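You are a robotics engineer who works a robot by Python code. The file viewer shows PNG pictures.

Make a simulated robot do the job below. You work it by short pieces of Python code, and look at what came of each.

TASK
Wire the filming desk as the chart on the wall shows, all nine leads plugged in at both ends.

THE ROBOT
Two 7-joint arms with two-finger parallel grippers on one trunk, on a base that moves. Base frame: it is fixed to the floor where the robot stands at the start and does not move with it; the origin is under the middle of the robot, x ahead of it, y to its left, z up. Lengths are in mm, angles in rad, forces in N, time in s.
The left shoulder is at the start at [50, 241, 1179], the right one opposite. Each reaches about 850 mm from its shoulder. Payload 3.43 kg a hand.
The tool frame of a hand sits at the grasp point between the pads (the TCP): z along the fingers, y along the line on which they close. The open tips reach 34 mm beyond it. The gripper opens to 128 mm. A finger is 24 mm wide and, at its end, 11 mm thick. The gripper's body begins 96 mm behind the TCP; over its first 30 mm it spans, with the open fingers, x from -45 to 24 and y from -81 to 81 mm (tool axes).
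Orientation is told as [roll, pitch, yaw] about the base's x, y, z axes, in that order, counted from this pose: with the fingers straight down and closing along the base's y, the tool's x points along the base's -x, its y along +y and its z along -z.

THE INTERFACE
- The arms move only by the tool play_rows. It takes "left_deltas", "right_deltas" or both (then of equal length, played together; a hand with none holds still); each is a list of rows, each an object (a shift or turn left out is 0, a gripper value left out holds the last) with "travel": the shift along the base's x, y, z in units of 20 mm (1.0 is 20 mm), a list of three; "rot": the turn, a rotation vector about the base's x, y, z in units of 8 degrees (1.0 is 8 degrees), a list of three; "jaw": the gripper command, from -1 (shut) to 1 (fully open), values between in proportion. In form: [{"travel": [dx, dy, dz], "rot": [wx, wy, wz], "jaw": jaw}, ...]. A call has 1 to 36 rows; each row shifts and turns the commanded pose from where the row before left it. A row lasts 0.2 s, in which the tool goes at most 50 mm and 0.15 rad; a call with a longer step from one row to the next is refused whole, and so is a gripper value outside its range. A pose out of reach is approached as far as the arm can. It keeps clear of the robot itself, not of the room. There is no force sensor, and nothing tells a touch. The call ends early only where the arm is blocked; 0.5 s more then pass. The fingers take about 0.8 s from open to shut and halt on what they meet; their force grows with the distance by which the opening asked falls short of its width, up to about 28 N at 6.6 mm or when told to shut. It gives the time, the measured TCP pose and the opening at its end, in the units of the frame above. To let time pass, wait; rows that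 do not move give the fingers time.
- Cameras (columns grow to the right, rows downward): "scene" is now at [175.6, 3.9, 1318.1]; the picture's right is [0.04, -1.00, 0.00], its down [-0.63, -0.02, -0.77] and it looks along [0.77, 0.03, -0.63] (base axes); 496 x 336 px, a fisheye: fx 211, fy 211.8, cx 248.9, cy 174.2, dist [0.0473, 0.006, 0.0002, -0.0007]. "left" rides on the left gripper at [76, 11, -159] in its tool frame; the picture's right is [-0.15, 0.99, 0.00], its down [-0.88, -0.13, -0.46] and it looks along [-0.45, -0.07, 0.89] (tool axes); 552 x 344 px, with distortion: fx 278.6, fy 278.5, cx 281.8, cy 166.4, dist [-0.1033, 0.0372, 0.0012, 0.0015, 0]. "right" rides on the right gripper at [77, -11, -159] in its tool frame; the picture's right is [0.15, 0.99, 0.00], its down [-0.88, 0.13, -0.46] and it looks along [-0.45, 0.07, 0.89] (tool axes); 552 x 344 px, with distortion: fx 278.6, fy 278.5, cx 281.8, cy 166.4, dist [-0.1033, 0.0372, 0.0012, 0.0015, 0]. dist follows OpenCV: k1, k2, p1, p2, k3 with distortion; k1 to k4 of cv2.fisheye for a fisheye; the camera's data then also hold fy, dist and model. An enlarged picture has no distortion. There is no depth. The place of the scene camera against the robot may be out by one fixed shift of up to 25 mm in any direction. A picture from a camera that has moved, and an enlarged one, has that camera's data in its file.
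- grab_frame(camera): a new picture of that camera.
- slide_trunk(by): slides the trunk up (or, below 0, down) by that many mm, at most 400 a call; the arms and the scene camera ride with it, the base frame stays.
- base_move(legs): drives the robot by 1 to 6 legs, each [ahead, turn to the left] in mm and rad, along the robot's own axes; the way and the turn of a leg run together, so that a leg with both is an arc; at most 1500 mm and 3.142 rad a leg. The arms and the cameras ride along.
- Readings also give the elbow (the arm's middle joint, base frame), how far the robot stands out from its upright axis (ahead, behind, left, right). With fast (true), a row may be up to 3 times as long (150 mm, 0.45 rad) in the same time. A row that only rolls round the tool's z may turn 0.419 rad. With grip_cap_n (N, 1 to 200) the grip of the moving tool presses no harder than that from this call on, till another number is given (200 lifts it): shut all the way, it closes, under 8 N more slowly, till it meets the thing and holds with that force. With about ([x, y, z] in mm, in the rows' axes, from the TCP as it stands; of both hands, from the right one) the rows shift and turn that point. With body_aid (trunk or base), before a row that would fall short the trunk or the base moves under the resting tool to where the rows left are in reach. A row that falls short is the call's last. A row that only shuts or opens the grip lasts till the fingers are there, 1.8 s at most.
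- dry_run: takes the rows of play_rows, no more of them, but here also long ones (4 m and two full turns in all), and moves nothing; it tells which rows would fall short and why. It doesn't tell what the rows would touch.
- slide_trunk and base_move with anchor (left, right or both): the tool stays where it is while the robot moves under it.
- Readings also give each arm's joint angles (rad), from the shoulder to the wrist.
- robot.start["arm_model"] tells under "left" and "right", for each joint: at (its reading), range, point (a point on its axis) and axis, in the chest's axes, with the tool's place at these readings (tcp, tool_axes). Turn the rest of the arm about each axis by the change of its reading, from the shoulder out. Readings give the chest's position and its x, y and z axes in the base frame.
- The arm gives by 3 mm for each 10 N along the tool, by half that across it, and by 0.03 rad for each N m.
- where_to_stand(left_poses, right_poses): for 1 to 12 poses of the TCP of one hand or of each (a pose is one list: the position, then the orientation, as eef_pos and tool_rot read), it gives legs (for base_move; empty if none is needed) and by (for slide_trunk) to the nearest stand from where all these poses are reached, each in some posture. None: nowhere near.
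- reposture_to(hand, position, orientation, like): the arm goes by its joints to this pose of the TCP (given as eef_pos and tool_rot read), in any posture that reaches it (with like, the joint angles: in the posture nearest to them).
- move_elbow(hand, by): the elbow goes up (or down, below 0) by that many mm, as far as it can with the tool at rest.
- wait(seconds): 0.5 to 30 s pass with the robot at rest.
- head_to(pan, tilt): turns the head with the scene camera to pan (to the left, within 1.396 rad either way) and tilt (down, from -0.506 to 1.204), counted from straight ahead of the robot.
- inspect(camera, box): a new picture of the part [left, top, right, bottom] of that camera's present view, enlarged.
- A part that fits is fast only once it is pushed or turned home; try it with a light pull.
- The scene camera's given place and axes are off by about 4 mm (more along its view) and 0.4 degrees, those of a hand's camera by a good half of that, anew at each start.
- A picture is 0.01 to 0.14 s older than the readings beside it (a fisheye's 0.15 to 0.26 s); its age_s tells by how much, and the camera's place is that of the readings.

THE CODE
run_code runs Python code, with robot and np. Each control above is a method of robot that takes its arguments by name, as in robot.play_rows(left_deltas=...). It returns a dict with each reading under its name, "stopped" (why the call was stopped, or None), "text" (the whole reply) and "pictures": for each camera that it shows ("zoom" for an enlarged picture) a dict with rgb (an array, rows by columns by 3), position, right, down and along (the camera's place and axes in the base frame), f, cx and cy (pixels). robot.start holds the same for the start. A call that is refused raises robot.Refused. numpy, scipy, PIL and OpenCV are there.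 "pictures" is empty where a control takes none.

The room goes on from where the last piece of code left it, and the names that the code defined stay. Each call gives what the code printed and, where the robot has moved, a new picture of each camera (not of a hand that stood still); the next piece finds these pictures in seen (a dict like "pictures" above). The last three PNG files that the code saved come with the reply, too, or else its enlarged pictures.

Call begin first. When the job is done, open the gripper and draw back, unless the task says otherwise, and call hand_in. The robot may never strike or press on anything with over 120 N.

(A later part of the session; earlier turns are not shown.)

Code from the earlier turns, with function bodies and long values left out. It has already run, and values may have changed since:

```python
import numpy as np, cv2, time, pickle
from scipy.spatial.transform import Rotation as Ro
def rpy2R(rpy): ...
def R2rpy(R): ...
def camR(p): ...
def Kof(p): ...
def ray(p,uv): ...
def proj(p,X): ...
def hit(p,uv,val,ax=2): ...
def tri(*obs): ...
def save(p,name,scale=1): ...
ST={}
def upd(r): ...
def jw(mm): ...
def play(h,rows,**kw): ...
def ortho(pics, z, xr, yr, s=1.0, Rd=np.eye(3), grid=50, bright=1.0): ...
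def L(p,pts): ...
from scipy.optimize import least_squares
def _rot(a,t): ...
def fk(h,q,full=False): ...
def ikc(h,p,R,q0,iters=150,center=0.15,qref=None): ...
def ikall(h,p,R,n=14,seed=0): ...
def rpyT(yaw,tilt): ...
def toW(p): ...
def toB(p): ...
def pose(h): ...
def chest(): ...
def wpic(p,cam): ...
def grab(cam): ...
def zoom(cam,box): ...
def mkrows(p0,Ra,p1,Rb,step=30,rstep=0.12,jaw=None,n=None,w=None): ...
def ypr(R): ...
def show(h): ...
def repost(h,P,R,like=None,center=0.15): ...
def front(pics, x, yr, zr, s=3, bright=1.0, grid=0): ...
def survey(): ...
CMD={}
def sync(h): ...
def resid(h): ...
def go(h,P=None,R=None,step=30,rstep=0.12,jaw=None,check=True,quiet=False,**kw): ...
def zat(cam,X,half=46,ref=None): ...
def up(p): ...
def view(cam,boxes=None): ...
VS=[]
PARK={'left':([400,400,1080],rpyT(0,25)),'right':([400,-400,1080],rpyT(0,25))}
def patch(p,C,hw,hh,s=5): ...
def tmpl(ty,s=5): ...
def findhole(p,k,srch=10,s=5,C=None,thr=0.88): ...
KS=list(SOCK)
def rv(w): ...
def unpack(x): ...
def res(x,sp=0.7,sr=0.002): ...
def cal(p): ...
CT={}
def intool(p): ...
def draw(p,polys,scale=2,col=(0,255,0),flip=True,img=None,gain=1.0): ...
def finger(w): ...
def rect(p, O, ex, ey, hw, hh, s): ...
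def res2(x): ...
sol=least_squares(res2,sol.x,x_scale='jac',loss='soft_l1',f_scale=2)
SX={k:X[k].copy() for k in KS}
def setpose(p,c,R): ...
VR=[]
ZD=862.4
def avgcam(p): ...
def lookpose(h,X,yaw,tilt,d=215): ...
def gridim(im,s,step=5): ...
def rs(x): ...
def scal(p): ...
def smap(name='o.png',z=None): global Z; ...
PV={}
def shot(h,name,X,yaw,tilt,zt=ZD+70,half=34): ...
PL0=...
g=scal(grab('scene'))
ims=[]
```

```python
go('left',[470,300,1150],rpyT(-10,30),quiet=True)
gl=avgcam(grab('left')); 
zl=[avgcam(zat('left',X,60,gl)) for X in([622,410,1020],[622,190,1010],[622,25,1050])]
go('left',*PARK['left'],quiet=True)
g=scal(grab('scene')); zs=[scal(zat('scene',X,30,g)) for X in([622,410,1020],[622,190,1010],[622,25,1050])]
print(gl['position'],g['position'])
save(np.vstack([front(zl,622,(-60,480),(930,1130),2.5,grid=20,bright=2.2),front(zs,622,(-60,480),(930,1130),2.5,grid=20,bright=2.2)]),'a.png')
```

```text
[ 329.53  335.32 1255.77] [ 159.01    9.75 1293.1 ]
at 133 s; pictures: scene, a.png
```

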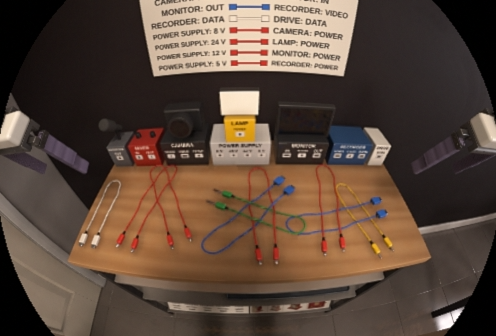

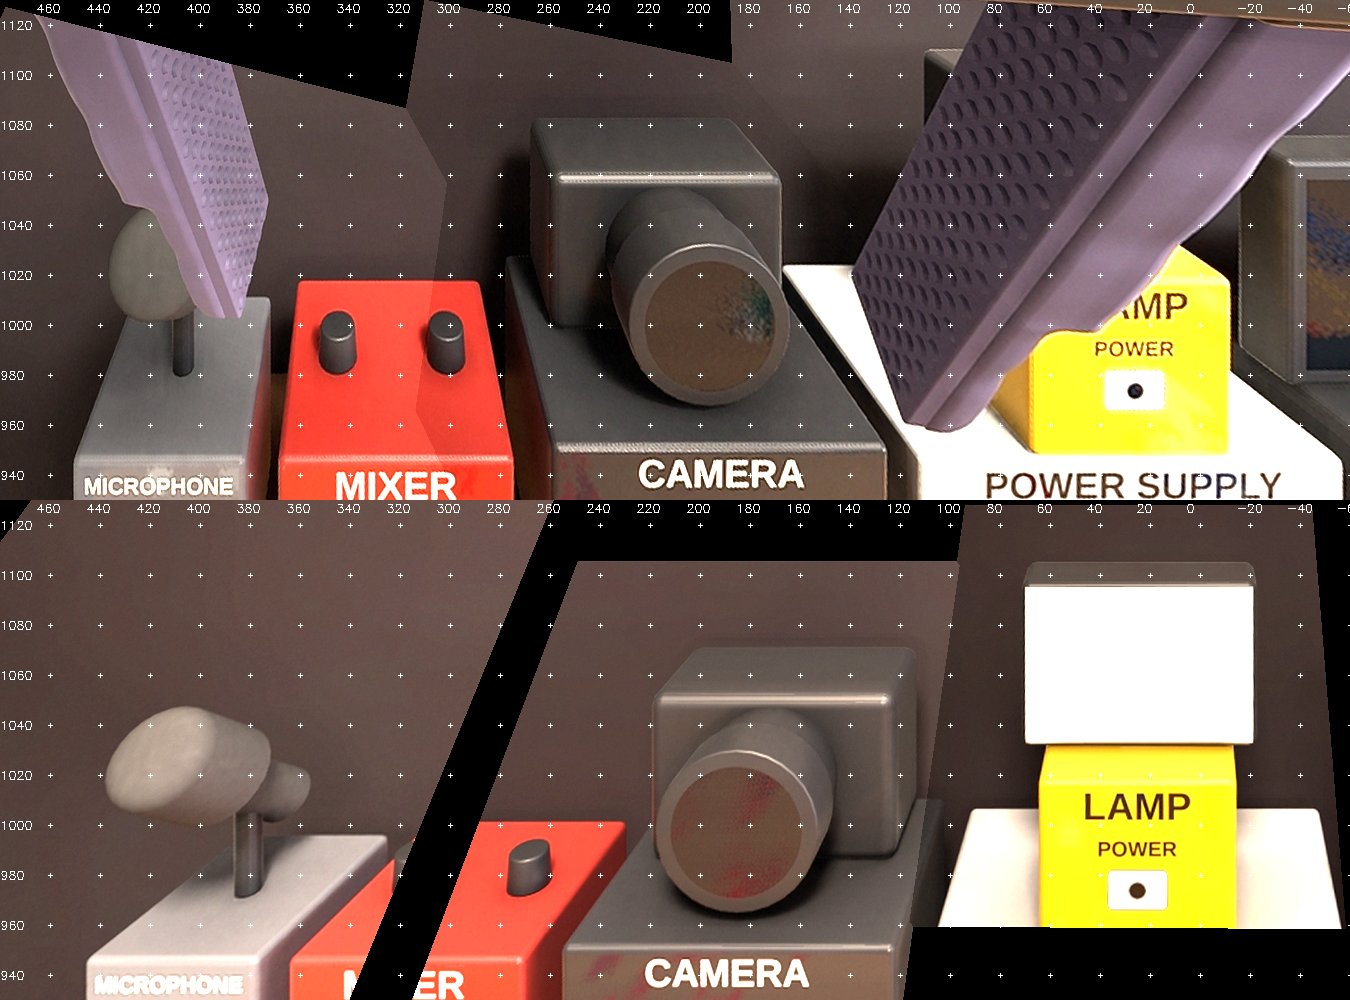

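```python
lib8=r'''
from scipy.spatial import ConvexHull
from scipy.ndimage import map_coordinates, gaussian_filter1d
#            L    w   h   r   Lp  pw  ph  cy  cz
DIM={'red':   dict(L=26.5,w=12,h=12,r=3.5,Lp=9.5,pw=5.5,ph=5.5,cy=1.3,cz=1.3,flat=0),
     'yellow':dict(L=26.5,w=12,h=12,r=3.5,Lp=14,pw=3.5,ph=3.5,cy=0.9,cz=0.9,flat=0),
     'green': dict(L=26.5,w=14,h=14,r=4,Lp=29.5,pw=6.35,ph=6.35,cy=1.4,cz=1.4,flat=0),
     'blue':  dict(L=26.5,w=20,h=11,r=2.2,Lp=9,pw=14,ph=4.5,cy=0.8,cz=1.2,flat=1),
     'white': dict(L=26.5,w=16,h=10,r=2.2,Lp=9,pw=12,ph=4.5,cy=0.8,cz=1.2,flat=1)}
_oc=np.array([[np.cos(a)*np.cos(b),np.sin(a)*np.cos(b),np.sin(b)] for b in np.radians([0,22.5,45,67.5]) for a in np.radians([0,22.5,45,67.5,90])]+[[0,0,1]])
_sg=np.array([[a,b,c] for a in(1,-1) for b in(1,-1) for c in(1,-1)])
_an=np.linspace(0,2*np.pi,24,endpoint=False)
def _ring(x,r): return np.c_[np.full(24,x),r*np.cos(_an),r*np.sin(_an)]
def parts(d):
    c=np.array([d['L']/2,d['w']/2,d['h']/2])-d['r']
    body=np.vstack([(c+d['r']*_oc)*s for s in _sg])-[d['L']/2,0,0]
    ch=max(d['cz'],0.1)*1.15
    if d['flat']:
        q=lambda x,a,b:np.array([[x,s*a,t*b] for s in(1,-1) for t in(1,-1)])
        pin=np.vstack([q(-1,d['pw']/2,d['ph']/2),q(d['Lp']-ch,d['pw']/2,d['ph']/2),q(d['Lp'],d['pw']/2-d['cy'],d['ph']/2-d['cz'])])
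    else: pin=np.vstack([_ring(-1,d['pw']/2),_ring(d['Lp']-ch,d['pw']/2),_ring(d['Lp'],d['pw']/2-d['cz'])])
    rel=np.vstack([_ring(-d['L']+0.5,d.get('r1',3.7)),_ring(-d['L']-d.get('Lr',9),d.get('r2',2.7))])
    return [body,pin,rel]
def pj(p,X):
    c=(X-p['position'])@camR(p); return c[...,:2]/c[...,2:]*p['f']+[p['cx'],p['cy']]
def blocked(o,X,eq,eps):
    # does the segment o->X pass through the convex set eq (grown by eps)?
    a=eq[:,:3]@o+eq[:,3]-eps; b=X@eq[:,:3].T+eq[:,3]-eps; d=b-a
    with np.errstate(divide='ignore',invalid='ignore'): t=-a/d
    t0=np.where(d<0,t,0).max(1).clip(0); t1=np.where(d>0,t,1).min(1).clip(None,1)
    return (t0<t1)&~((np.abs(d)<1e-12)&(a>0)).any(1)
def fingerboxes(w):
    return [np.array([[x,s*y,z] for x in(-12.3,12.3) for y in(w/2,w/2+12) for z in(-90,34.3)]) for s in(1,-1)]
def silh(p,d,t,R,occ=(),sp=4,eps=0.25):
    P=parts(d); o=(p['position']-t)@R; eqs=[ConvexHull(q).equations for q in P]+[ConvexHull((q-t)@R).equations for q in occ]
    out=[]
    for k,q in enumerate(P):
        u=pj(p,q@R.T+t); v=ConvexHull(u).vertices; v2=np.roll(v,-1); e=u[v2]-u[v]; l=np.linalg.norm(e,axis=1); cum=np.r_[0,np.cumsum(l)]
        s=np.arange(0,cum[-1],sp); i=np.searchsorted(cum,s,side='right')-1; f=(s-cum[i])/l[i]
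        X=q[v[i]]*(1-f[:,None])+q[v2[i]]*f[:,None]; n=np.c_[e[i,1],-e[i,0]]/l[i,None]
        ok=np.ones(len(s),bool)
        for j,eq in enumerate(eqs):
            if j!=k: ok&=~blocked(o,X,eq,eps if j<3 else 0.5)
        if k==2: ok&=~((X[:,0]<-d['L']-d.get('Lr',9)+0.05)&(((R[:,0]@(t-p['position']))>0)))|True
        out+= [np.c_[np.full(ok.sum(),k),v[i][ok],v2[i][ok],f[ok],n[ok]]]
    return np.vstack(out)
def spts(S,P):
    X=np.zeros((len(S),3))
    for k in range(3):
        m=S[:,0]==k; X[m]=P[k][S[m,1].astype(int)]*(1-S[m,3:4])+P[k][S[m,2].astype(int)]*S[m,3:4]
    return X
def feat(p):
    if '_ft' not in p:
        im=cv2.GaussianBlur(p['rgb'].astype(np.float32),(0,0),0.7); s=im.sum(2,keepdims=True)
        p['_ft']=np.dstack([im/(s+45)*330,np.sqrt(s/3+4)*7])
    return p['_ft']
def edges(p,u,n,kind,rng):
    F=feat(p); ts=np.arange(-rng-2,rng+2.01,0.5); U=u[:,None,:]+ts[None,:,None]*n[:,None,:]
    pr=cv2.remap(F,U[...,0].astype(np.float32),U[...,1].astype(np.float32),cv2.INTER_LINEAR,borderMode=cv2.BORDER_REPLICATE)
    g=np.gradient(gaussian_filter1d(pr,1.0,axis=1),axis=1)*2
    wl=np.where(kind==0,0.5,1.0)[:,None]; m=np.sqrt((g[...,:3]**2).sum(2)+(wl*g[...,3])**2)
    pk=(m[:,1:-1]>=m[:,:-2])&(m[:,1:-1]>m[:,2:]); sc=m[:,1:-1]*pk*np.exp(-0.5*(ts[1:-1]/(0.7*rng))**2)*(np.abs(ts[1:-1])<=rng)
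    i=sc.argmax(1)+1; a=np.arange(len(u)); l,c,r=m[a,i-1],m[a,i],m[a,i+1]
    off=ts[i]+0.5*np.clip(0.5*(l-r)/np.minimum(l-2*c+r,-1e-6),-1,1)
    H,W=F.shape[:2]; ins=(u[:,0]>3)&(u[:,0]<W-4)&(u[:,1]>3)&(u[:,1]<H-4)
    return off,np.clip((c-1.5)/4,0,1)*(sc.max(1)>0)*ins
def fitplug(views,col,t,R,prior,occ=(),shape=(),rngs=(14,9,6,4,3,2.5),vt=0.7,d=None):
    d=dict(DIM[col] if d is None else d); t=np.array(t,float); nv=len(views); dvw=np.zeros((nv,3)); d0=dict(d)
    for rng in rngs:
        ob=[]
        for p0,dd in zip(views,dvw):
            p=dict(p0); p['_ft']=feat(p0); p['position']=p0['position']+dd
            S=silh(p,d,t,R,occ); u=pj(p,spts(S,parts(d))@R.T+t); off,w=edges(p,u,S[:,4:6],S[:,0],rng)
            ob.append((p0,S,u+off[:,None]*S[:,4:6],w))
        def unp(x):
            dn=dict(d)
            for i,k in enumerate(shape): dn[k]=x[6+i]
            if not d['flat']: dn['ph']=dn['pw']; dn['h']=dn['w']
            return t+x[:3],rv(x[3:6])@R,dn,(x[6+len(shape):].reshape(nv,3) if nv>1 else np.zeros((1,3)))
        sg=max(0.5,rng/6)
        def rs(x,raw=False):
            tt,RR,dn,dw=unp(x); P=parts(dn); r=[]
            for (p,S,ue,w),dd in zip(ob,dw):
                e=((pj(p,spts(S,P)@RR.T+tt-dd)-ue)*S[:,4:6]).sum(1); r.append(e)
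            e=np.concatenate(r); w=np.concatenate([o[3] for o in ob])
            if raw: return e,w
            e=e/sg; e=np.sign(e)*np.sqrt(np.log1p(e*e))*w*0.6
            return np.r_[e,prior(tt,RR,dn),[(dn[k]-d0[k])/1.0 for k in shape],dw.ravel()/vt]
        x0=np.r_[np.zeros(6),[d[k] for k in shape],dvw.ravel() if nv>1 else []]
        s=least_squares(rs,x0,x_scale=np.r_[np.ones(3),np.full(3,0.03),np.ones(len(x0)-6)],max_nfev=25)
        e,w=rs(s.x,True); t,R,d,dvw=unp(s.x)
    inl=((np.abs(e)<1)*w).sum()/len(w)
    return dict(t=t,R=R,d=d,dv=dvw,inl=inl,n=len(w),med=np.median(np.abs(e[w>0.3])),col=col)
def overlay(p,f,occ=(),scale=2,gain=1.4,dv=0,crop=None,extra=()):
    q=dict(p); q['position']=p['position']+dv
    S=silh(q,f['d'],f['t'],f['R'],occ,sp=3); u=pj(q,spts(S,parts(f['d']))@f['R'].T+f['t'])
    im=cv2.resize((255*np.clip(p['rgb']/255.*gain,0,1)**0.8).astype(np.uint8),None,fx=scale,fy=scale,interpolation=cv2.INTER_CUBIC)
    for a in (u+.5)*scale-.5: cv2.circle(im,(int(round(a[0]*16)),int(round(a[1]*16))),14,(0,255,255),-1,cv2.LINE_AA,4)
    if len(extra): im=draw(q,extra,scale,flip=False,img=im)
    if crop:
        c=((u.min(0)+u.max(0))/2*scale).astype(int); im=cv2.copyMakeBorder(im,crop[1],crop[1],crop[0],crop[0],cv2.BORDER_CONSTANT)
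        im=im[c[1]+crop[1]//2:c[1]+crop[1]//2+crop[1],c[0]+crop[0]//2:c[0]+crop[0]//2+crop[0]]
    return up(im) if p['cam']!='scene' else im
def Rz(a): return Ro.from_euler('z',a,degrees=True).as_matrix()
def pang(R):
    a=Ro.from_matrix(R).as_euler('xyz',degrees=True); return np.array([a[2],-a[1],a[0]])  # yaw, pitch up, roll
def deskprior(sz=0.5,sa=0.7):
    return lambda t,R,d: np.r_[(t[2]-R[2,0]*d['L']/2-ZD-d['h']/2)/sz,pang(R)[1:]/sa]
def bodymask(im,col):
    im=cv2.GaussianBlur(im.astype(np.float32),(0,0),1.0); r,g,b=im[...,0],im[...,1],im[...,2]; s=r+g+b+10
    if col=='red': return (r>2.5*g+5)&(r>40)
    if col=='green': return g>1.25*r+4
    if col=='blue': return (b>1.5*r+8)&(b>1.2*g)
    if col=='yellow': return (b<0.33*g)&(g>0.55*r)&(r>70)
    if col=='white': return (b>0.68*r)&(s>270)
def coarse(p,col,xy,yaw,dyaw=25,srch=14,s=2):
    d=DIM[col]; z=ZD+d['h']/2; hw=int(45+srch)
    im=rect(p,[xy[0],xy[1],z],[1,0,0],[0,1,0],hw,hw,s); m=bodymask(im,col).astype(np.float32); dark=((im.max(2)<50)&(im.max(2)>0)).astype(np.float32)
    a,b=np.meshgrid((np.arange(2*hw*s)+.5)/s-hw,(np.arange(2*hw*s)+.5)/s-hw); best=(-1e9,)
    T0=45*s; ta,tb=np.meshgrid((np.arange(2*T0)+.5)/s-45,(np.arange(2*T0)+.5)/s-45)
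    for y in np.arange(yaw-dyaw,yaw+dyaw+.1,2.5):
        R=Rz(y); t=np.array([xy[0],xy[1],z])+R[:,0]*d['L']/2; Ts=[]
        for q in parts(d):
            X=q@R.T+t; o=p['position']; X=o+(X-o)*((z-o[2])/(X[:,2]-o[2]))[:,None]; u=(X[:,:2]-xy+45)*s-.5
            T=np.zeros((2*T0,2*T0),np.uint8); cv2.fillConvexPoly(T,(u[ConvexHull(u).vertices]*16).round().astype(np.int32),1,8,4); Ts.append(T)
        ring=cv2.dilate(Ts[0],np.ones((4*s+1,4*s+1),np.uint8))-Ts[0]
        sc=cv2.matchTemplate(m,Ts[0].astype(np.float32)-ring-((Ts[2]>0)&(Ts[0]==0))*1.0,cv2.TM_CCORR) if False else cv2.matchTemplate(m,(Ts[0].astype(np.float32)-ring).astype(np.float32),cv2.TM_CCORR)
        sc+=0.7*cv2.matchTemplate(dark,((Ts[2]>0)&(Ts[0]==0)).astype(np.float32),cv2.TM_CCORR)
        j,i=np.unravel_index(sc.argmax(),sc.shape)
        if sc[j,i]/Ts[0].sum()>best[0]: best=(sc[j,i]/Ts[0].sum(),t+[(i-srch*s)/s,(j-srch*s)/s,0],R)
    return best
'''
open('lib8.py','w').write(lib8); exec(lib8)
ims=[];FT={}
for n,(xy,yw) in PL0.items():
    sc,t,R=coarse(PV[n][0],n,np.array(xy,float),yw)
    f=fitplug(PV[n][:1],n,t,R,deskprior())
    sh=('L','w','r','Lp','pw','cz','r1','r2','Lr')+(('h','ph','cy') if DIM[n]['flat'] else ())
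    d=dict(DIM[n],r1=3.7,r2=2.7,Lr=9)
    sc2,t2,R2=coarse(PV[n][1],n,np.array(xy,float),yw); f2=fitplug(PV[n][1:],n,t2,R2,deskprior()); 
    v2=dict(PV[n][1]); v2['position']=v2['position']+f['t']-f2['t']
    f3=fitplug([PV[n][0],v2],n,f['t'],f['R'],deskprior(1,1),shape=sh,d=d,rngs=(6,4,3,2.5,2.5)); FT[n]=f3
    print(n,round(sc,2),f['t'],pang(f['R']),f2['t'],pang(f2['R']),round(f3['inl'],2),round(f3['med'],2),{k:round(float(v),2) for k,v in f3['d'].items()})
    ims.append(np.hstack([overlay(PV[n][0],f3,dv=f3['dv'][0],crop=(700,520)),overlay(v2,f3,dv=f3['dv'][1],crop=(700,520))]))
save(np.vstack(ims[:2]),'a.png'); save(np.vstack(ims[2:]),'b.png')
```

```text
white 0.97 [337.71 391.92 866.94] [-179.94    0.54   -0.41] [337.97 391.32 866.05] [-179.57   -0.11   -2.14] 0.95 0.11 {'L': 27.01, 'w': 16.07, 'h': 9.99, 'r': 2.62, 'Lp': 8.32, 'pw': 12.2, 'ph': 4.33, 'cy': 0.23, 'cz': 1.35, 'flat': 1.0, 'r1': 3.87, 'r2': 2.65, 'Lr': 8.79}
red 0.98 [340.   273.87 867.67] [176.57  -0.1    0.75] [341.36 271.99 866.64] [177.04  -0.37  -0.54] 0.89 0.19 {'L': 26.93, 'w': 11.93, 'h': 11.93, 'r': 4.05, 'Lp': 8.93, 'pw': 5.38, 'ph': 5.38, 'cy': 1.3, 'cz': 1.08, 'flat': 0.0, 'r1': 3.92, 'r2': 2.69, 'Lr': 8.84}
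green 1.02 [473.39  85.99 869.06] [66.21 -0.86  0.08] [471.55  88.06 868.79] [68.25 -0.89  0.13] 0.88 0.11 {'L': 26.67, 'w': 14.0, 'h': 14.0, 'r': 4.02, 'Lp': 29.54, 'pw': 6.36, 'ph': 6.36, 'cy': 1.4, 'cz': 1.35, 'flat': 0.0, 'r1': 3.86, 'r2': 2.73, 'Lr': 8.78}
yellow 1.04 [ 330.71 -340.13  868.26] [-163.55   -0.11   -0.08] [ 331.57 -340.23  866.84] [-162.38    0.72   -0.17] 0.83 0.21 {'L': 27.1, 'w': 12.04, 'h': 12.04, 'r': 4.15, 'Lp': 13.29, 'pw': 3.32, 'ph': 3.32, 'cy': 0.9, 'cz': 1.33, 'flat': 0.0, 'r1': 3.84, 'r2': 2.61, 'Lr': 8.71}
blue 0.98 [ 431.06 -364.61  868.19] [-76.58  -0.81   1.37] [ 429.84 -364.57  866.22] [-76.8   -1.19  -2.45] 0.95 0.1 {'L': 26.89, 'w': 20.02, 'h': 11.03, 'r': 2.67, 'Lp': 8.96, 'pw': 13.92, 'ph': 4.56, 'cy': 0.76, 'cz': 1.54, 'flat': 1.0, 'r1': 3.93, 'r2': 2.67, 'Lr': 8.77}
at 133 s; pictures: a.png, b.png
```

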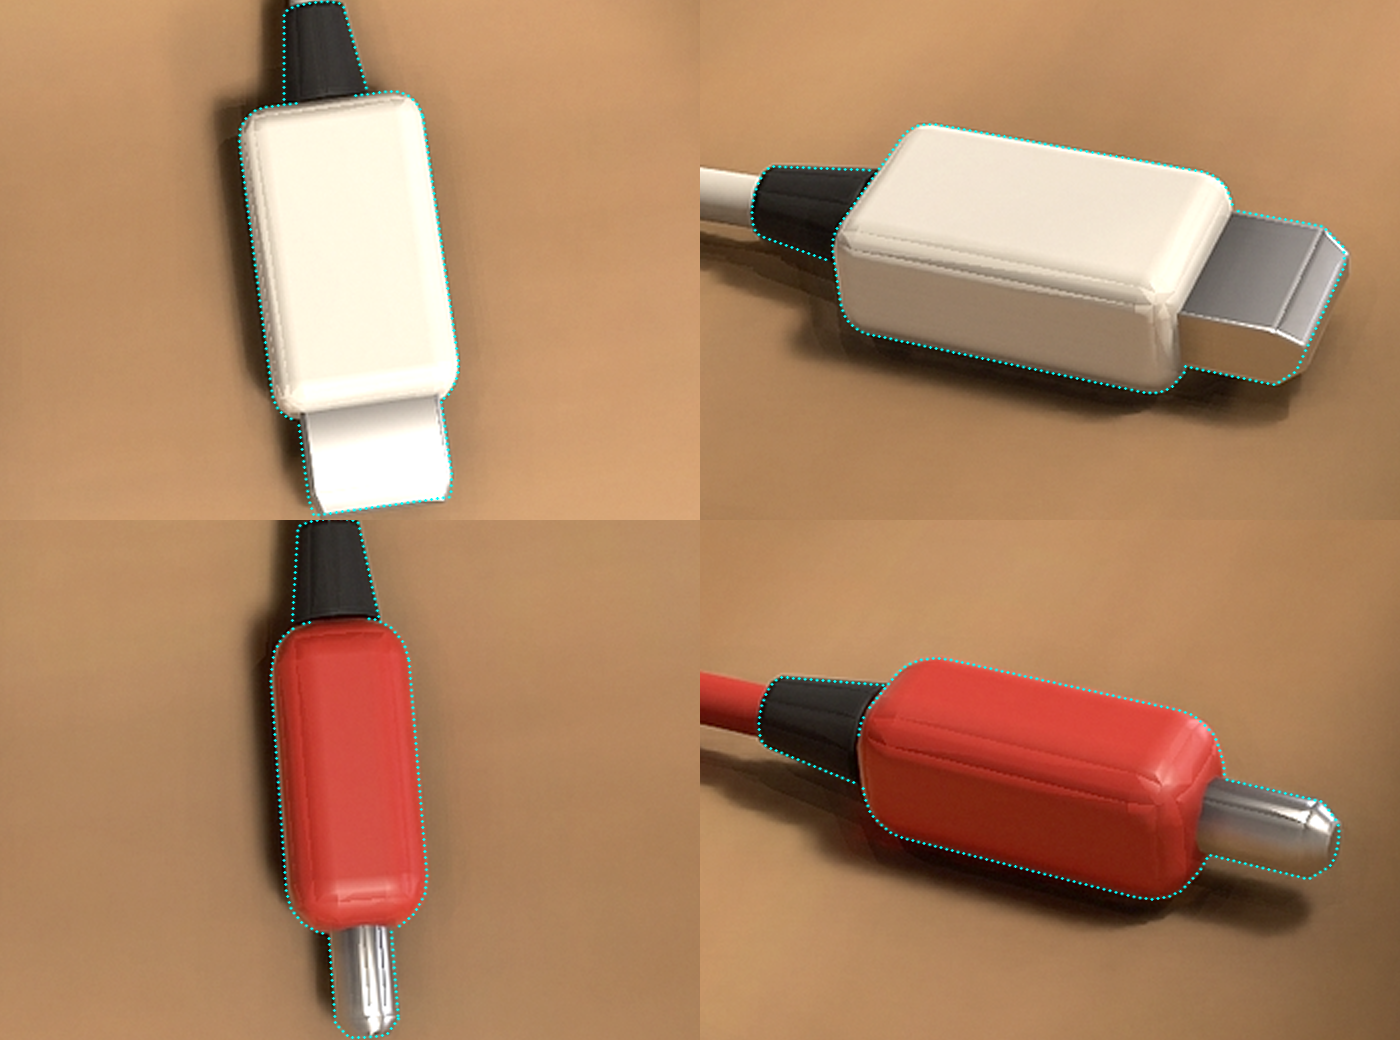

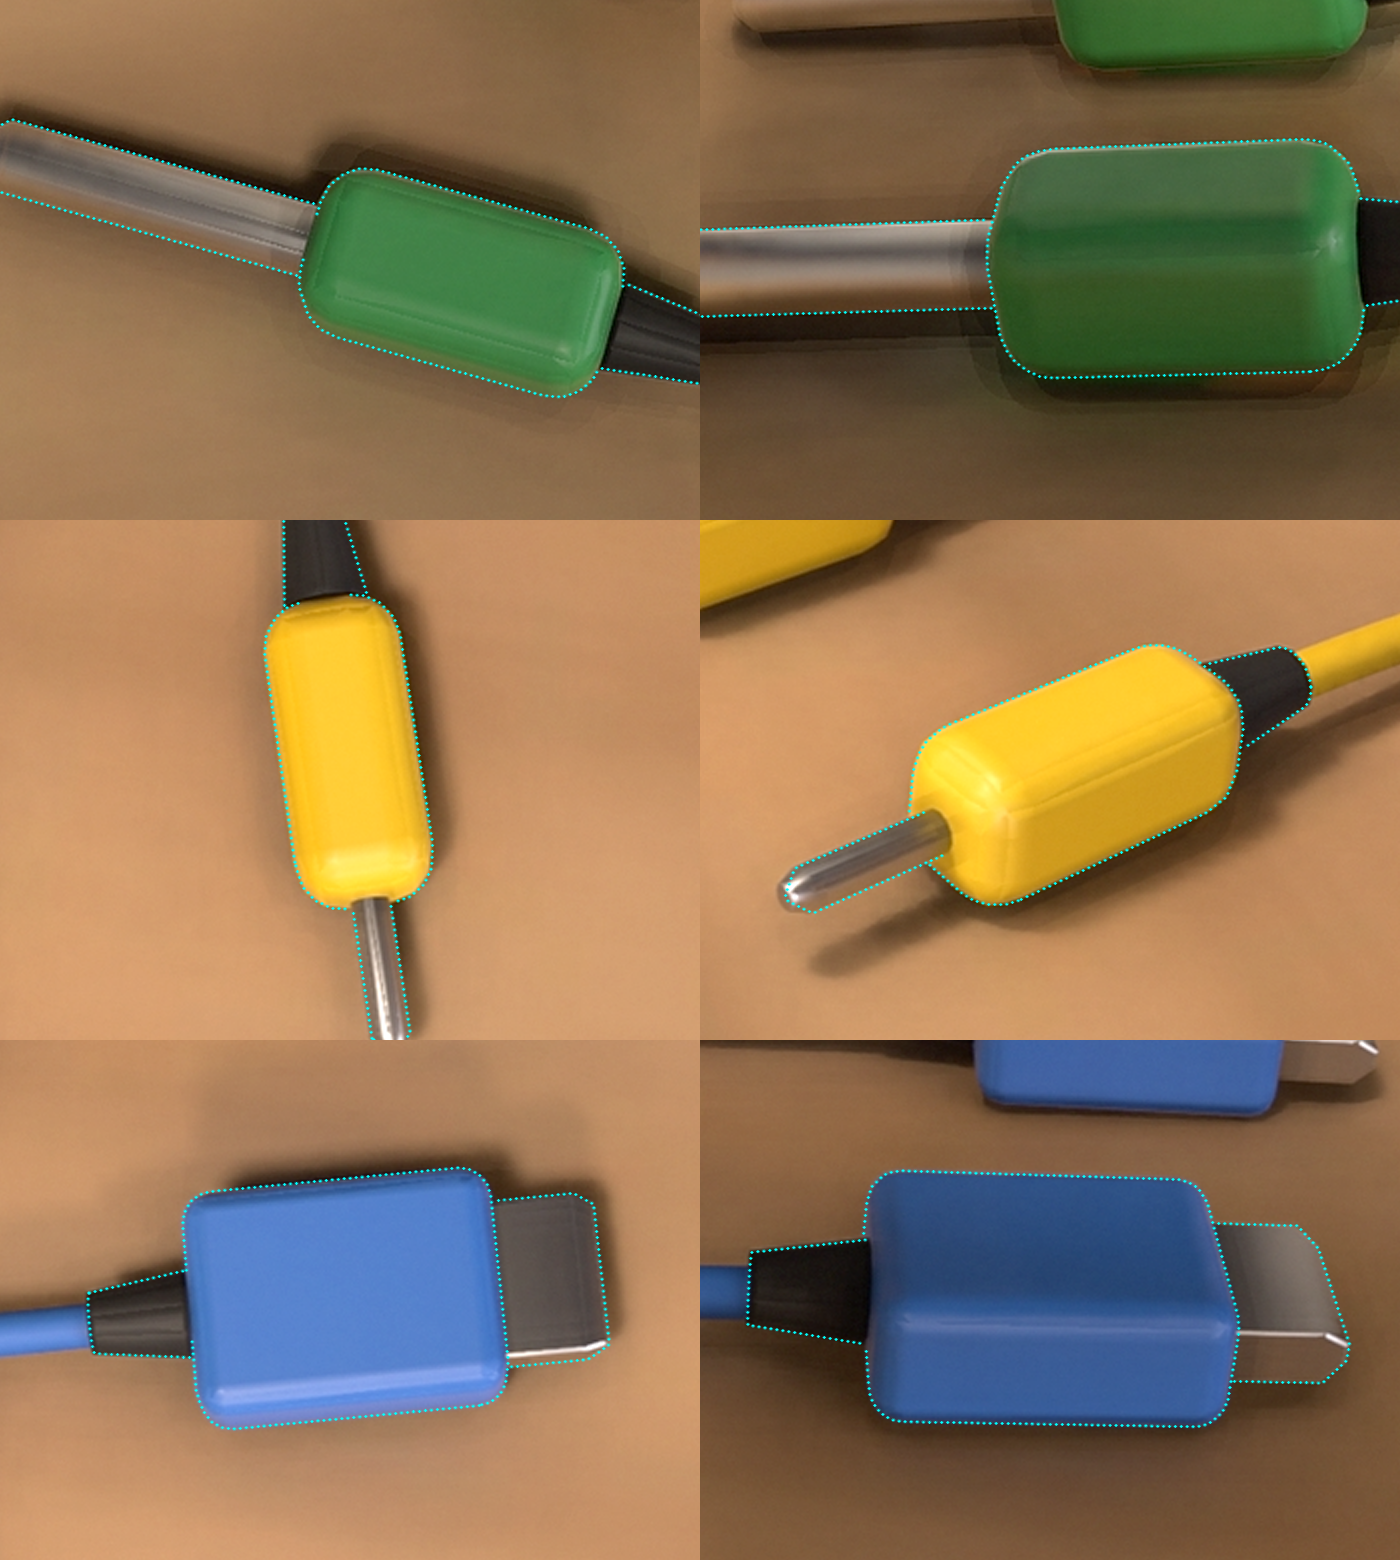

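```python
ZD=862.0
for k,u in dict(red=dict(r=4,Lp=9,cz=1.15),yellow=dict(r=4,Lp=14,cz=0.9),green=dict(r=4,Lp=29.8,cz=1.35),blue=dict(r=2.65,Lp=9,cy=0.8,cz=1.4),white=dict(r=2.6,Lp=9,cy=0.8,cz=1.4)).items():
    DIM[k].update(u,L=26.9,r1=3.9,r2=2.68,Lr=8.8)
FX=(sol.x[0],sol.x[1]); ZS=SX['p8'][2]
def facept(y,z): return np.array([FX[0]+FX[1]*y,y,z])
CEN=[]
for k in KS:
    y,z=SX[k][1:]
    CEN+=[(y+9,z,6,10),(y-9,z,6,10),(y+7,z+16.5,8,6.5),(y-7,z+16.5,8,6.5)]
for yc,hw,z in((415.3,28,937),(320.4,22,935),(190.5,34,940),(25.7,58,935),(-154.3,36,935),(-311.3,42,935),(-421.4,22,935),(25.7,20,1007)):
    n=int(round(2*hw/16))
    CEN+=[(yc-hw+(i+.5)*2*hw/n,z,8,7) for i in range(n)]
def gray(im): return im.astype(np.float32)@np.array([0.15,0.55,0.3],np.float32)
def nrm(g):
    g=g-cv2.GaussianBlur(g,(0,0),12); g=g-g.mean(); return g/(np.linalg.norm(g)+1e-6)
TM=[]
for y,z,hw,hh in CEN:
    C=facept(y,z); c=[]
    for v in VR:
        for p in v:
            d=C-p['position']
            if np.linalg.norm(d)>340 or d[0]/np.linalg.norm(d)<0.6: continue
            im,ok=patch(p,C,hw,hh,4)
            if ok.all(): c.append(gray(im)); break
    if len(c)<2: print('few',y,z); continue
    N=np.array([nrm(g).ravel() for g in c]); M=N@N.T; i=((M>0.9)*M).sum(1).argmax(); sel=M[i]>0.9
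    if sel.sum()<2: print('weak',round(y),round(z),len(c)); continue
    T=np.mean([(g-g.mean())/g.std() for g,s_ in zip(c,sel) if s_],0).astype(np.float32); TM.append((C,hw,hh,T))
print(len(CEN),len(TM))
can=np.zeros((150*4,940*4),np.uint8)
for C,hw,hh,T in TM:
    r0=int((1025-C[2]-hh)*4); c0=int((470-C[1]-hw)*4); can[r0:r0+T.shape[0],c0:c0+T.shape[1]]=np.clip(128+50*T,0,255)
save(np.vstack([can[:,:1880],can[300:,1880:]]),'a.png',0.75)
lib9=r'''
def locate(pics,srch=4,thr=0.85,sp=1.0,sr=0.003,verbose=False):
    c0=pics[0]['position'].copy(); R0_=camR(pics[0]); c,R=c0,R0_
    for it,sr_ in enumerate((srch,1.5)):
        X=[];N=[];Wt=[]
        for p0 in pics:
            p=setpose(p0,c,R); H,W=p['rgb'].shape[:2]
            for C,hw,hh,T in TM:
                u=pj(p,C)
                if not(0<u[0]<W and 0<u[1]<H) or (C-c)@R[:,2]<50: continue
                im,ok=patch(p,C,hw+sr_,hh+sr_,4)
                m=cv2.matchTemplate(gray(im),T,cv2.TM_CCOEFF_NORMED); j,i=np.unravel_index(np.nanargmax(m),m.shape)
                if m[j,i]<thr or not(0<j<m.shape[0]-1 and 0<i<m.shape[1]-1) or not ok[j:j+T.shape[0],i:i+T.shape[1]].all(): continue
                di=0.5*(m[j,i-1]-m[j,i+1])/(m[j,i-1]-2*m[j,i]+m[j,i+1]); dj=0.5*(m[j-1,i]-m[j+1,i])/(m[j-1,i]-2*m[j,i]+m[j+1,i])
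                q=(C+[0,sr_-(i+di)/4,sr_-(j+dj)/4]-c)@R; X.append(C); N.append(q[:2]/q[2])
        if len(X)<3: return None
        X=np.array(X);N=np.array(N)
        def rs(x,raw=False):
            q=(X-c0-x[:3])@(rv(x[3:])@R0_); e=((q[:,:2]/q[:,2:]-N)*q[:,2:]).ravel()
            if raw: return e
            e=e/(0.08 if it else 0.3); return np.r_[np.sign(e)*np.sqrt(np.log1p(e*e)),x[:3]/sp,x[3:]/sr]
        s=least_squares(rs,np.zeros(6) if it==0 else s.x,x_scale=[1,1,1,.004,.004,.004],loss='linear' )
        c=c0+s.x[:3]; R=rv(s.x[3:])@R0_
    e=rs(s.x,True)
    if verbose: print('loc n',len(X),'med',round(np.median(np.abs(e)),3),'d',s.x[:3],np.degrees(s.x[3:]))
    return c,R,len(X),np.median(np.abs(e))
'''
open('lib9.py','w').write(lib9); exec(lib9)
for vi in(0,3,7,12,14):
    c,R,n,m=locate([avgcam(p) for p in VS[vi]],verbose=True); print('  vs BA',c-VR[vi][0]['position'])
```

```text
weak 305 917 5
weak 422 937 3
weak 436 937 3
104 101
loc n 45 med 0.033 d [ 0.48 -0.87 -0.05] [0.09 0.03 0.05]
  vs BA [-0.03 -0.07  0.34]
loc n 31 med 0.022 d [ 0.17  0.73 -0.11] [-0.   -0.09  0.06]
  vs BA [-0.37 -0.35 -0.27]
loc n 29 med 0.026 d [ 0.76 -0.76  0.12] [-0.03 -0.15 -0.11]
  vs BA [-0.36  0.26 -0.18]
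loc n 40 med 0.04 d [-0.62  0.04 -1.02] [ 0.05 -0.11  0.06]
  vs BA [-0.52  0.13 -0.09]
loc n 36 med 0.022 d [-0.85  1.63 -0.97] [-0.08 -0.04 -0.07]
  vs BA [-0.38  0.4  -0.3 ]
at 133 s; pictures: a.png
```

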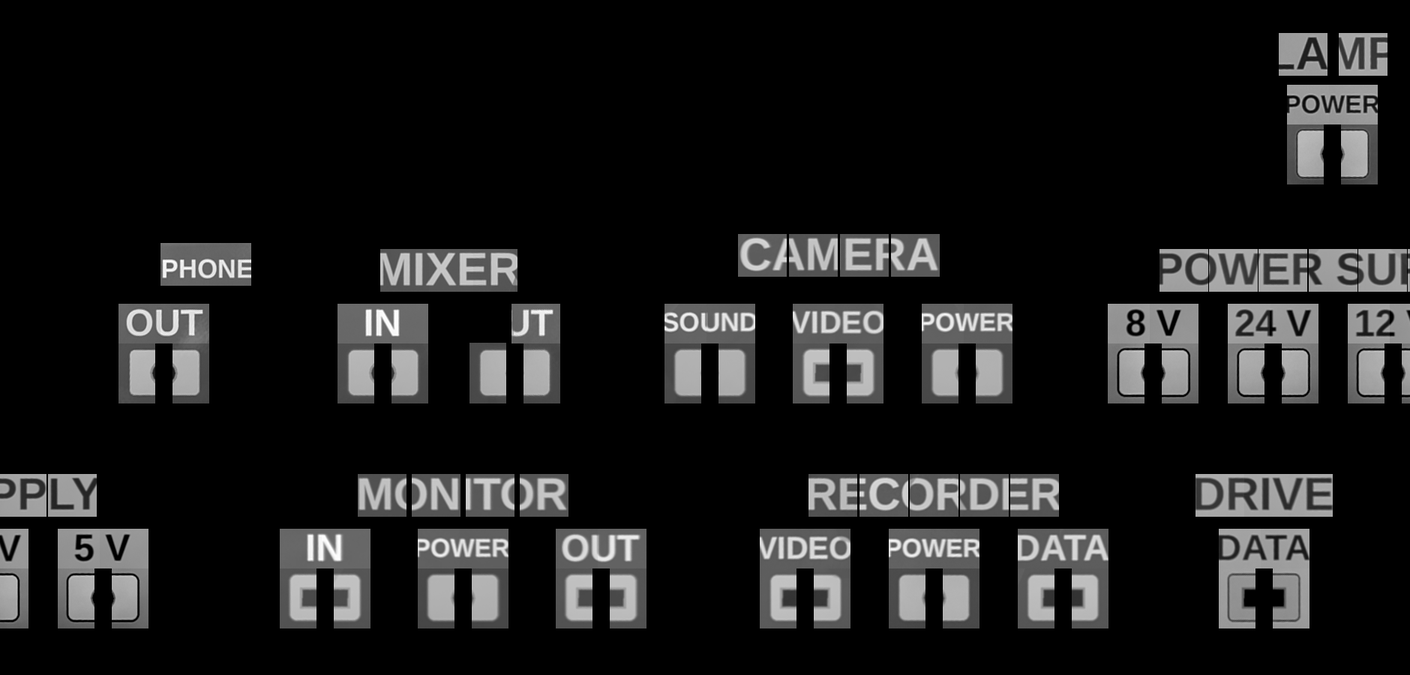

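```python
lib10=r'''
TILT=22.
def Ry(a): return Ro.from_euler('y',a,degrees=True).as_matrix()
def cyaw(h):
    y=ypr(CMD[h][1])[0]
    lo=-250 if h=='left' else -110
    return (y-lo)%360+lo
def path(h,wps,step=25,rstep=0.11,jaw=None,dry=False,quiet=False):
    # wps: (P, yaw, tilt) or (P, R); yaw is interpolated the long way if asked
    p0,Ra=CMD[h]; y0=cyaw(h); rows=[]
    for w in wps:
        P=np.array(w[0],float)
        if len(w)==2: Rb=w[1]; y1=ypr(Rb)[0]; y1+=360*np.round((y0-y1)/360)
        else: y1=w[1]; Rb=rpyT(w[1],w[2])
        A=Rz(-y0)@Ra; B=Rz(-y1)@Rb; dw=Ro.from_matrix(B@A.T).as_rotvec()
        n=max(1,int(np.ceil(max(np.linalg.norm(P-p0)/step,np.hypot(np.radians(y1-y0),np.linalg.norm(dw))/rstep))))
        pp,RR=p0,Ra
        for i in range(1,n+1):
            s=i/n; pn=p0+(P-p0)*s; Rn=Rz(y0+(y1-y0)*s)@rv(dw*s)@A
            rows+=mkrows(pp,RR,pn,Rn,n=1,jaw=jaw); pp,RR=pn,Rn
        p0,Ra,y0=P,Rb,y1
    # dry run of the whole way, with rows merged where there are too many
    k=int(np.ceil(len(rows)/36)); mr=[]
    for i in range(0,len(rows),k):
        Rm=np.eye(3)
        for r in rows[i:i+k]: Rm=rv(np.array(r['rot'])*np.radians(8))@Rm
        mr.append({'travel':list(map(float,np.sum([r['travel'] for r in rows[i:i+k]],0))),'rot':list(map(float,Ro.from_matrix(Rm).as_rotvec()/np.radians(8)))})
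    t=robot.dry_run(**{h+'_deltas':mr})['text']
    if dry: return t
    if 'every row is in reach' not in t: raise RuntimeError(t+' of %d'%len(mr))
    r=play(h,rows); CMD[h]=(p0.copy(),Ra.copy()); e=resid(h)
    if r['stopped'] or np.abs(e[:3]).max()>6:
        print('!!',r['text'][:500]); raise RuntimeError('move fell short')
    if not quiet: print(h,'cmd',p0,ypr(Ra),'res',e,'w',ST[h+'_gripper_width'],'q',np.array(ST[h+'_joint angles']))
    return r
def jaw(h,mm,wait=0):
    r=upd(robot.play_rows(**{h+'_deltas':[{'jaw':jw(mm)}]}))
    if wait: upd(robot.wait(seconds=wait))
    return ST[h+'_gripper_width']
def grasppose(t,R,col,clear=1.3,front=3.5,tilt=None):
    # tool pose for a plug lying with its body's front centre at t
    yaw=pang(R)[0]; Rt=rpyT(yaw,TILT if tilt is None else tilt); e=Rz(yaw)[:,0]
    P=t-e*front-Rt@[-12,0,34]; P[2]=ZD+clear-(Rt@[12,0,34])[2]
    return P,Rt
def toolof(p):
    c,Rc=CT[p['cam']]; Rt=camR(p)@Rc.T; return p['position']-Rt@c,Rt
def fingersW(p,w):
    tp,tR=toolof(p); return [f@tR.T+tp for f in fingerboxes(w)]
def zpt(h,Xtool,half=30):
    # zoom on a point given in the tool frame
    if h not in _G: _G[h]=intool(grab(h))
    return zat(h,Xtool,half,_G[h])
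_G={}
JOB={}
def seeplug(h,col,xy,yaw,half=34,srch=14,dyaw=25,sa=0.7,sz=0.5):
    tp,tR=pose(h); e=Rz(yaw)[:,0]; X=np.r_[xy,ZD+6]+e*DIM[col]['Lp']*0.3
    z=avgcam(zpt(h,(X-tp)@tR,half)); sc,t,R=coarse(z,col,np.array(xy,float),yaw,dyaw,srch)
    occ=fingersW(z,ST[h+'_gripper_width']); f=fitplug([z],col,t,R,deskprior(sz,sa),occ)
    print('plug',col,'score',round(sc,2),f['t'],pang(f['R']),'inl',round(f['inl'],2),'med',round(f['med'],2)); f['pic']=z; f['occ']=occ
    return f
def hover(h,col,xy,yaw,hz=45,ztravel=None,opening=None):
    R=Rz(yaw); P,Rt=grasppose(np.r_[xy,0]+R[:,0]*13.5,R,col); p0=CMD[h][0]
    zt=max(ZD+130,p0[2]) if ztravel is None else ztravel
    op=DIM[col]['w']+12 if opening is None else opening
    wps=[(np.r_[p0[:2],zt],CMD[h][1])] if p0[2]<zt-1 else []
    path(h,wps+[(np.r_[P[:2],min(zt,ZD+130)],yaw,TILT),(P+[0,0,hz],yaw,TILT)],jaw=jw(op))
    f=seeplug(h,col,xy,yaw); JOB[h]=dict(col=col,f=f,op=op)
    P,Rt=grasppose(f['t'],f['R'],col)
    foot=[np.array([[12,s*op/2,34],[-12,s*op/2,34],[-12,s*(op/2+11),34],[12,s*(op/2+11),34],[12,s*op/2,34]])@Rt.T+P for s in(1,-1)]
    save(overlay(f['pic'],f,f['occ'],extra=foot,scale=1.6),'hover.png'); return f
'''
open('lib10.py','w').write(lib10); exec(lib10)
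f=hover('left','green',[505,61],65)
```

```text
left cmd [499.14  48.44 944.32] [65. 22.  0.] res [ 0.77  2.84  2.88 -0.23  0.05  0.13] w 25.6 q [ 1.65  0.1  -1.72  1.4   1.42 -1.74  2.42]
plug green score 0.87 [509.83  71.66 867.66] [64.   -1.43  0.11] inl 0.74 med 0.26
at 137 s; pictures: scene, left, hover.png
```

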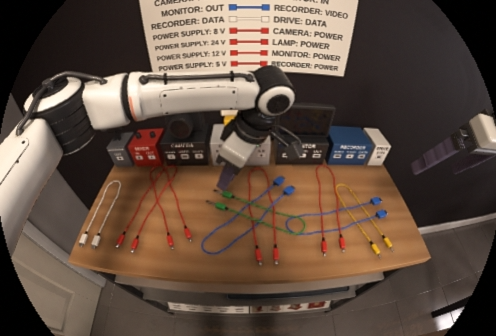

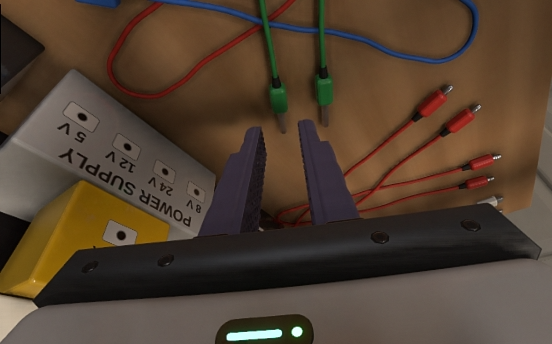

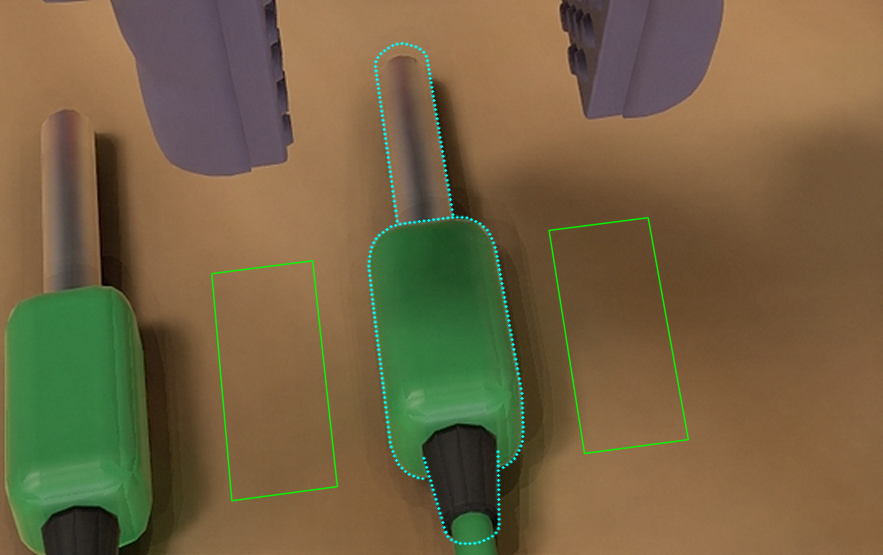

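```python
lib11=r'''
def lowest(t,R,d): 
    c=np.array([d['L']/2,d['w']/2,d['h']/2])-d['r']*0.8
    return t[2]-R[2,0]*d['L']/2-np.sqrt((c*R[2])**2+0.01).sum()-d['r']*0.8+0.1
def deskprior(sz=0.6,sa=4):
    return lambda t,R,d: np.r_[(lowest(t,R,d)-ZD)/sz,pang(R)[1:]/sa]
def multi(z,col,t,R,prior,occ,pitches=(0,-5,5),rngs=(12,7,4,3,2.5)):
    best=None
    for a in pitches:
        Rn=R@Ry(-a); tn=t+(Rn-R)[:,0]*13.5
        f=fitplug([z],col,tn,Rn,prior,occ,rngs=rngs); f['sc']=f['inl']-0.3*f['med']
        if best is None or f['sc']>best['sc']: best=f
    return best
def seeplug(h,col,xy,yaw,half=34,srch=14,dyaw=25,z=None):
    if z is None:
        tp,tR=pose(h); e=Rz(yaw)[:,0]; X=np.r_[xy,ZD+6]+e*DIM[col]['Lp']*0.3
        z=avgcam(zpt(h,(X-tp)@tR,half))
    sc,t,R=coarse(z,col,np.array(xy,float),yaw,dyaw,srch)
    occ=fingersW(z,ST[h+'_gripper_width']); f=multi(z,col,t,R,deskprior(),occ)
    print('plug',col,'score',round(sc,2),f['t'],pang(f['R']),'inl',round(f['inl'],2),'med',round(f['med'],2)); f['pic']=z; f['occ']=occ
    return f
'''
open('lib11.py','w').write(lib11); exec(lib11)
t0=time.time(); f=seeplug('left','green',[505,61],65,z=f['pic']); print(time.time()-t0); JOB['left']['f']=f
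save(overlay(f['pic'],f,f['occ'],scale=1.6),'hover.png')
```

```text
plug green score 0.87 [509.42  70.92 868.02] [63.8  -4.64  0.89] inl 0.84 med 0.2
2.3973400592803955
at 137 s; pictures: hover.png
```

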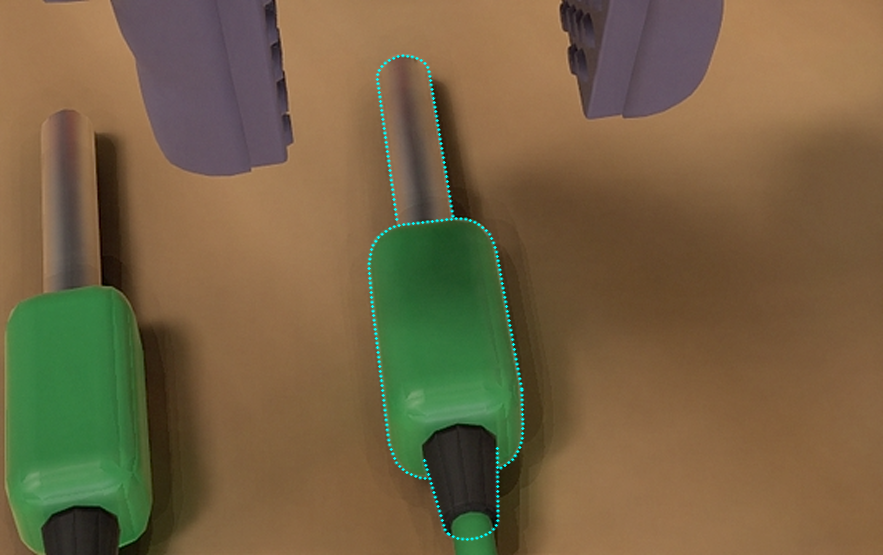

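```python
lib12=r'''
def servo(h,pic,P,Rt,step=10,quiet=True):
    # move so that the tool, as placed by this picture, comes to P,Rt
    tp,tR=toolof(pic); p0,Ra=CMD[h]
    return path(h,[(p0+P-tp,Rt@tR.T@Ra)],step=step,quiet=quiet)
def refit(h,f,half=30):
    tp,tR=pose(h); X=f['t']+f['R'][:,0]*(f['d']['Lp']-36)/2
    z=avgcam(zpt(h,(X-tp)@tR,half)); xy=(f['t']-f['R'][:,0]*13.5)[:2]
    return seeplug(h,f['col'],xy,pang(f['R'])[0],srch=5,dyaw=5,z=z)
def descend(h,tilt=None,clear=1.3,front=3.5):
    J=JOB[h]; f=J['f']; col=J['col']
    if tilt is None: tilt=TILT+np.clip(pang(f['R'])[1],-6,0)*0.7
    P,Rt=grasppose(f['t'],f['R'],col,tilt=tilt,front=front); servo(h,f['pic'],P+[0,0,14],Rt)
    f=refit(h,f); P,Rt=grasppose(f['t'],f['R'],col,clear,front,tilt); P[2]+=0.5*(lowest(f['t'],f['R'],f['d'])-ZD); servo(h,f['pic'],P,Rt,step=5)
    f=refit(h,f); tp,tR=toolof(f['pic']); P,Rt=grasppose(f['t'],f['R'],col,clear,front,tilt)
    print('grasp error along,side,up',(tp-P)@Rz(pang(f['R'])[0]),'corner over plug bottom',round((tp+tR@[12,0,34])[2]-lowest(f['t'],f['R'],f['d']),2),'res',resid(h))
    J['f']=f; J['t0']=(f['t']-tp)@tR; J['R0']=tR.T@f['R']; print('in tool',J['t0'],pang(rpyT(0,TILT)@J['R0']))
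    save(overlay(f['pic'],f,f['occ'],scale=1.6),'low.png')
'''
open('lib12.py','w').write(lib12); exec(lib12)
descend('left')
```

```text
plug green score 0.81 [509.18  70.17 868.59] [63.82 -5.    0.78] inl 0.75 med 0.2
plug green score 0.78 [509.08  70.52 868.35] [63.7  -5.01  0.61] inl 0.73 med 0.21
grasp error along,side,up [ 0.54  0.54 -1.05] corner over plug bottom 0.62 res [ 0.74  0.95  2.12 -0.44  0.01  0.11]
in tool [-14.41  -0.82  36.43] [-0.36 -1.56  0.38]
at 139 s; pictures: scene, left, low.png
```

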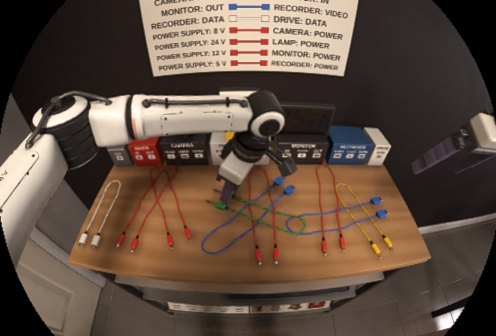

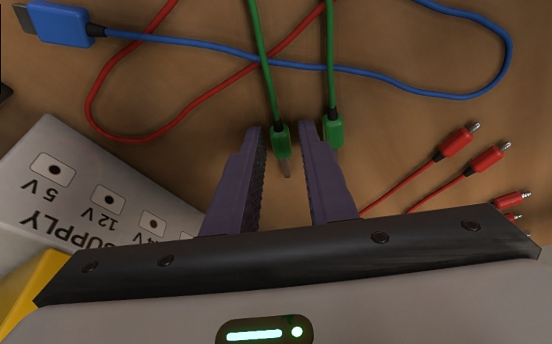

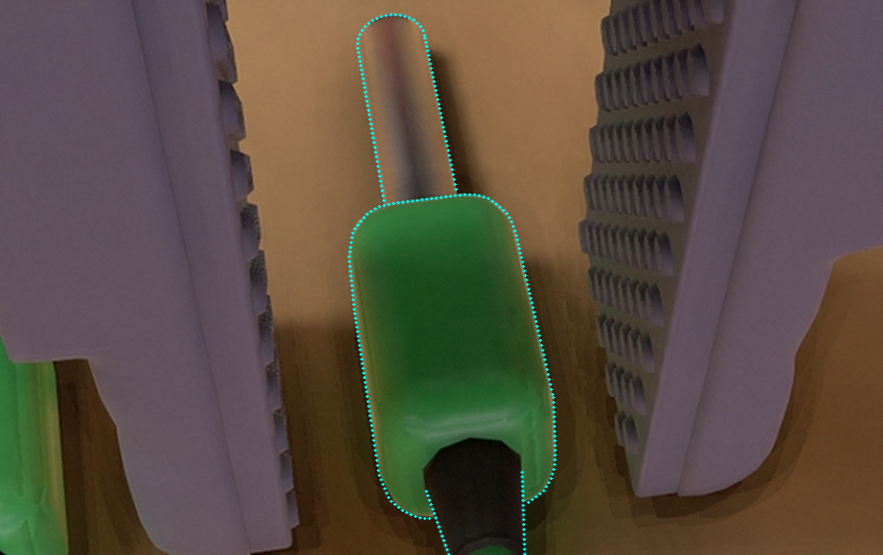

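```python
lib13=r'''
RT0=rpyT(0,TILT)
def plugzoom(h):
    J=JOB[h]; d=DIM[J['col']]; return zpt(h,J['t0']+J['R0'][:,0]*(d['Lp']-34)/2,35 if J['col']=='green' else 29)
def inhand(h,z=None,wide=False,sd=0.6,store=True,quiet=False):
    J=JOB[h]; col=J['col']; z=plugzoom(h) if z is None else z; q=intool(z)
    t0,R0_=J.get('t1',J['t0']),J.get('R1',J['R0']); t0=np.array([t0[0],0,t0[2]]); a0=pang(RT0@R0_); R0_=RT0.T@Ry(-a0[1])
    g0=J['t0']-J['R0'][:,0]*18; vd=g0-q['position']; vd/=np.linalg.norm(vd)
    def prior(t,R,d):
        g=t-R[:,0]*18; a=pang(RT0@R); return np.r_[g[1]/0.4,(g-g0)@vd/sd,a[0]/1.0,a[2]/1.0,(a[1]-a0[1])/6]
    occ=fingerboxes(min(ST[h+'_gripper_width'],DIM[col]['w']))
    f=multi(q,col,t0,R0_,prior,occ,pitches=(0,-5,5) if wide else (0,),rngs=(14,9,5,3,2.5) if wide else (7,4,3,2.5)); f['pic']=q; f['occ']=occ
    if store: J['t1'],J['R1']=f['t'],f['R']
    if not quiet: print('in hand',f['t'],pang(RT0@f['R']),'slip',(f['t']-f['R'][:,0]*18-g0)@RT0.T,'inl',round(f['inl'],2),'med',round(f['med'],2),'w',ST[h+'_gripper_width'])
    J['fh']=f; return f
def close(h,lift=25):
    jaw(h,0,0.5); p0,Ra=CMD[h]; path(h,[(p0+[0,0,lift],Ra)],step=8,quiet=True)
    f=inhand(h,wide=True); save(overlay(f['pic'],f,f['occ'],scale=1.6),'held.png')
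'''
open('lib13.py','w').write(lib13); exec(lib13)
close('left')
```

```text
in hand [-14.6    0.93  36.64] [ 1.33 -1.33  0.15] slip [ 0.25  1.22 -0.21] inl 0.6 med 0.56 w 13.1
at 142 s; pictures: scene, left, held.png
```

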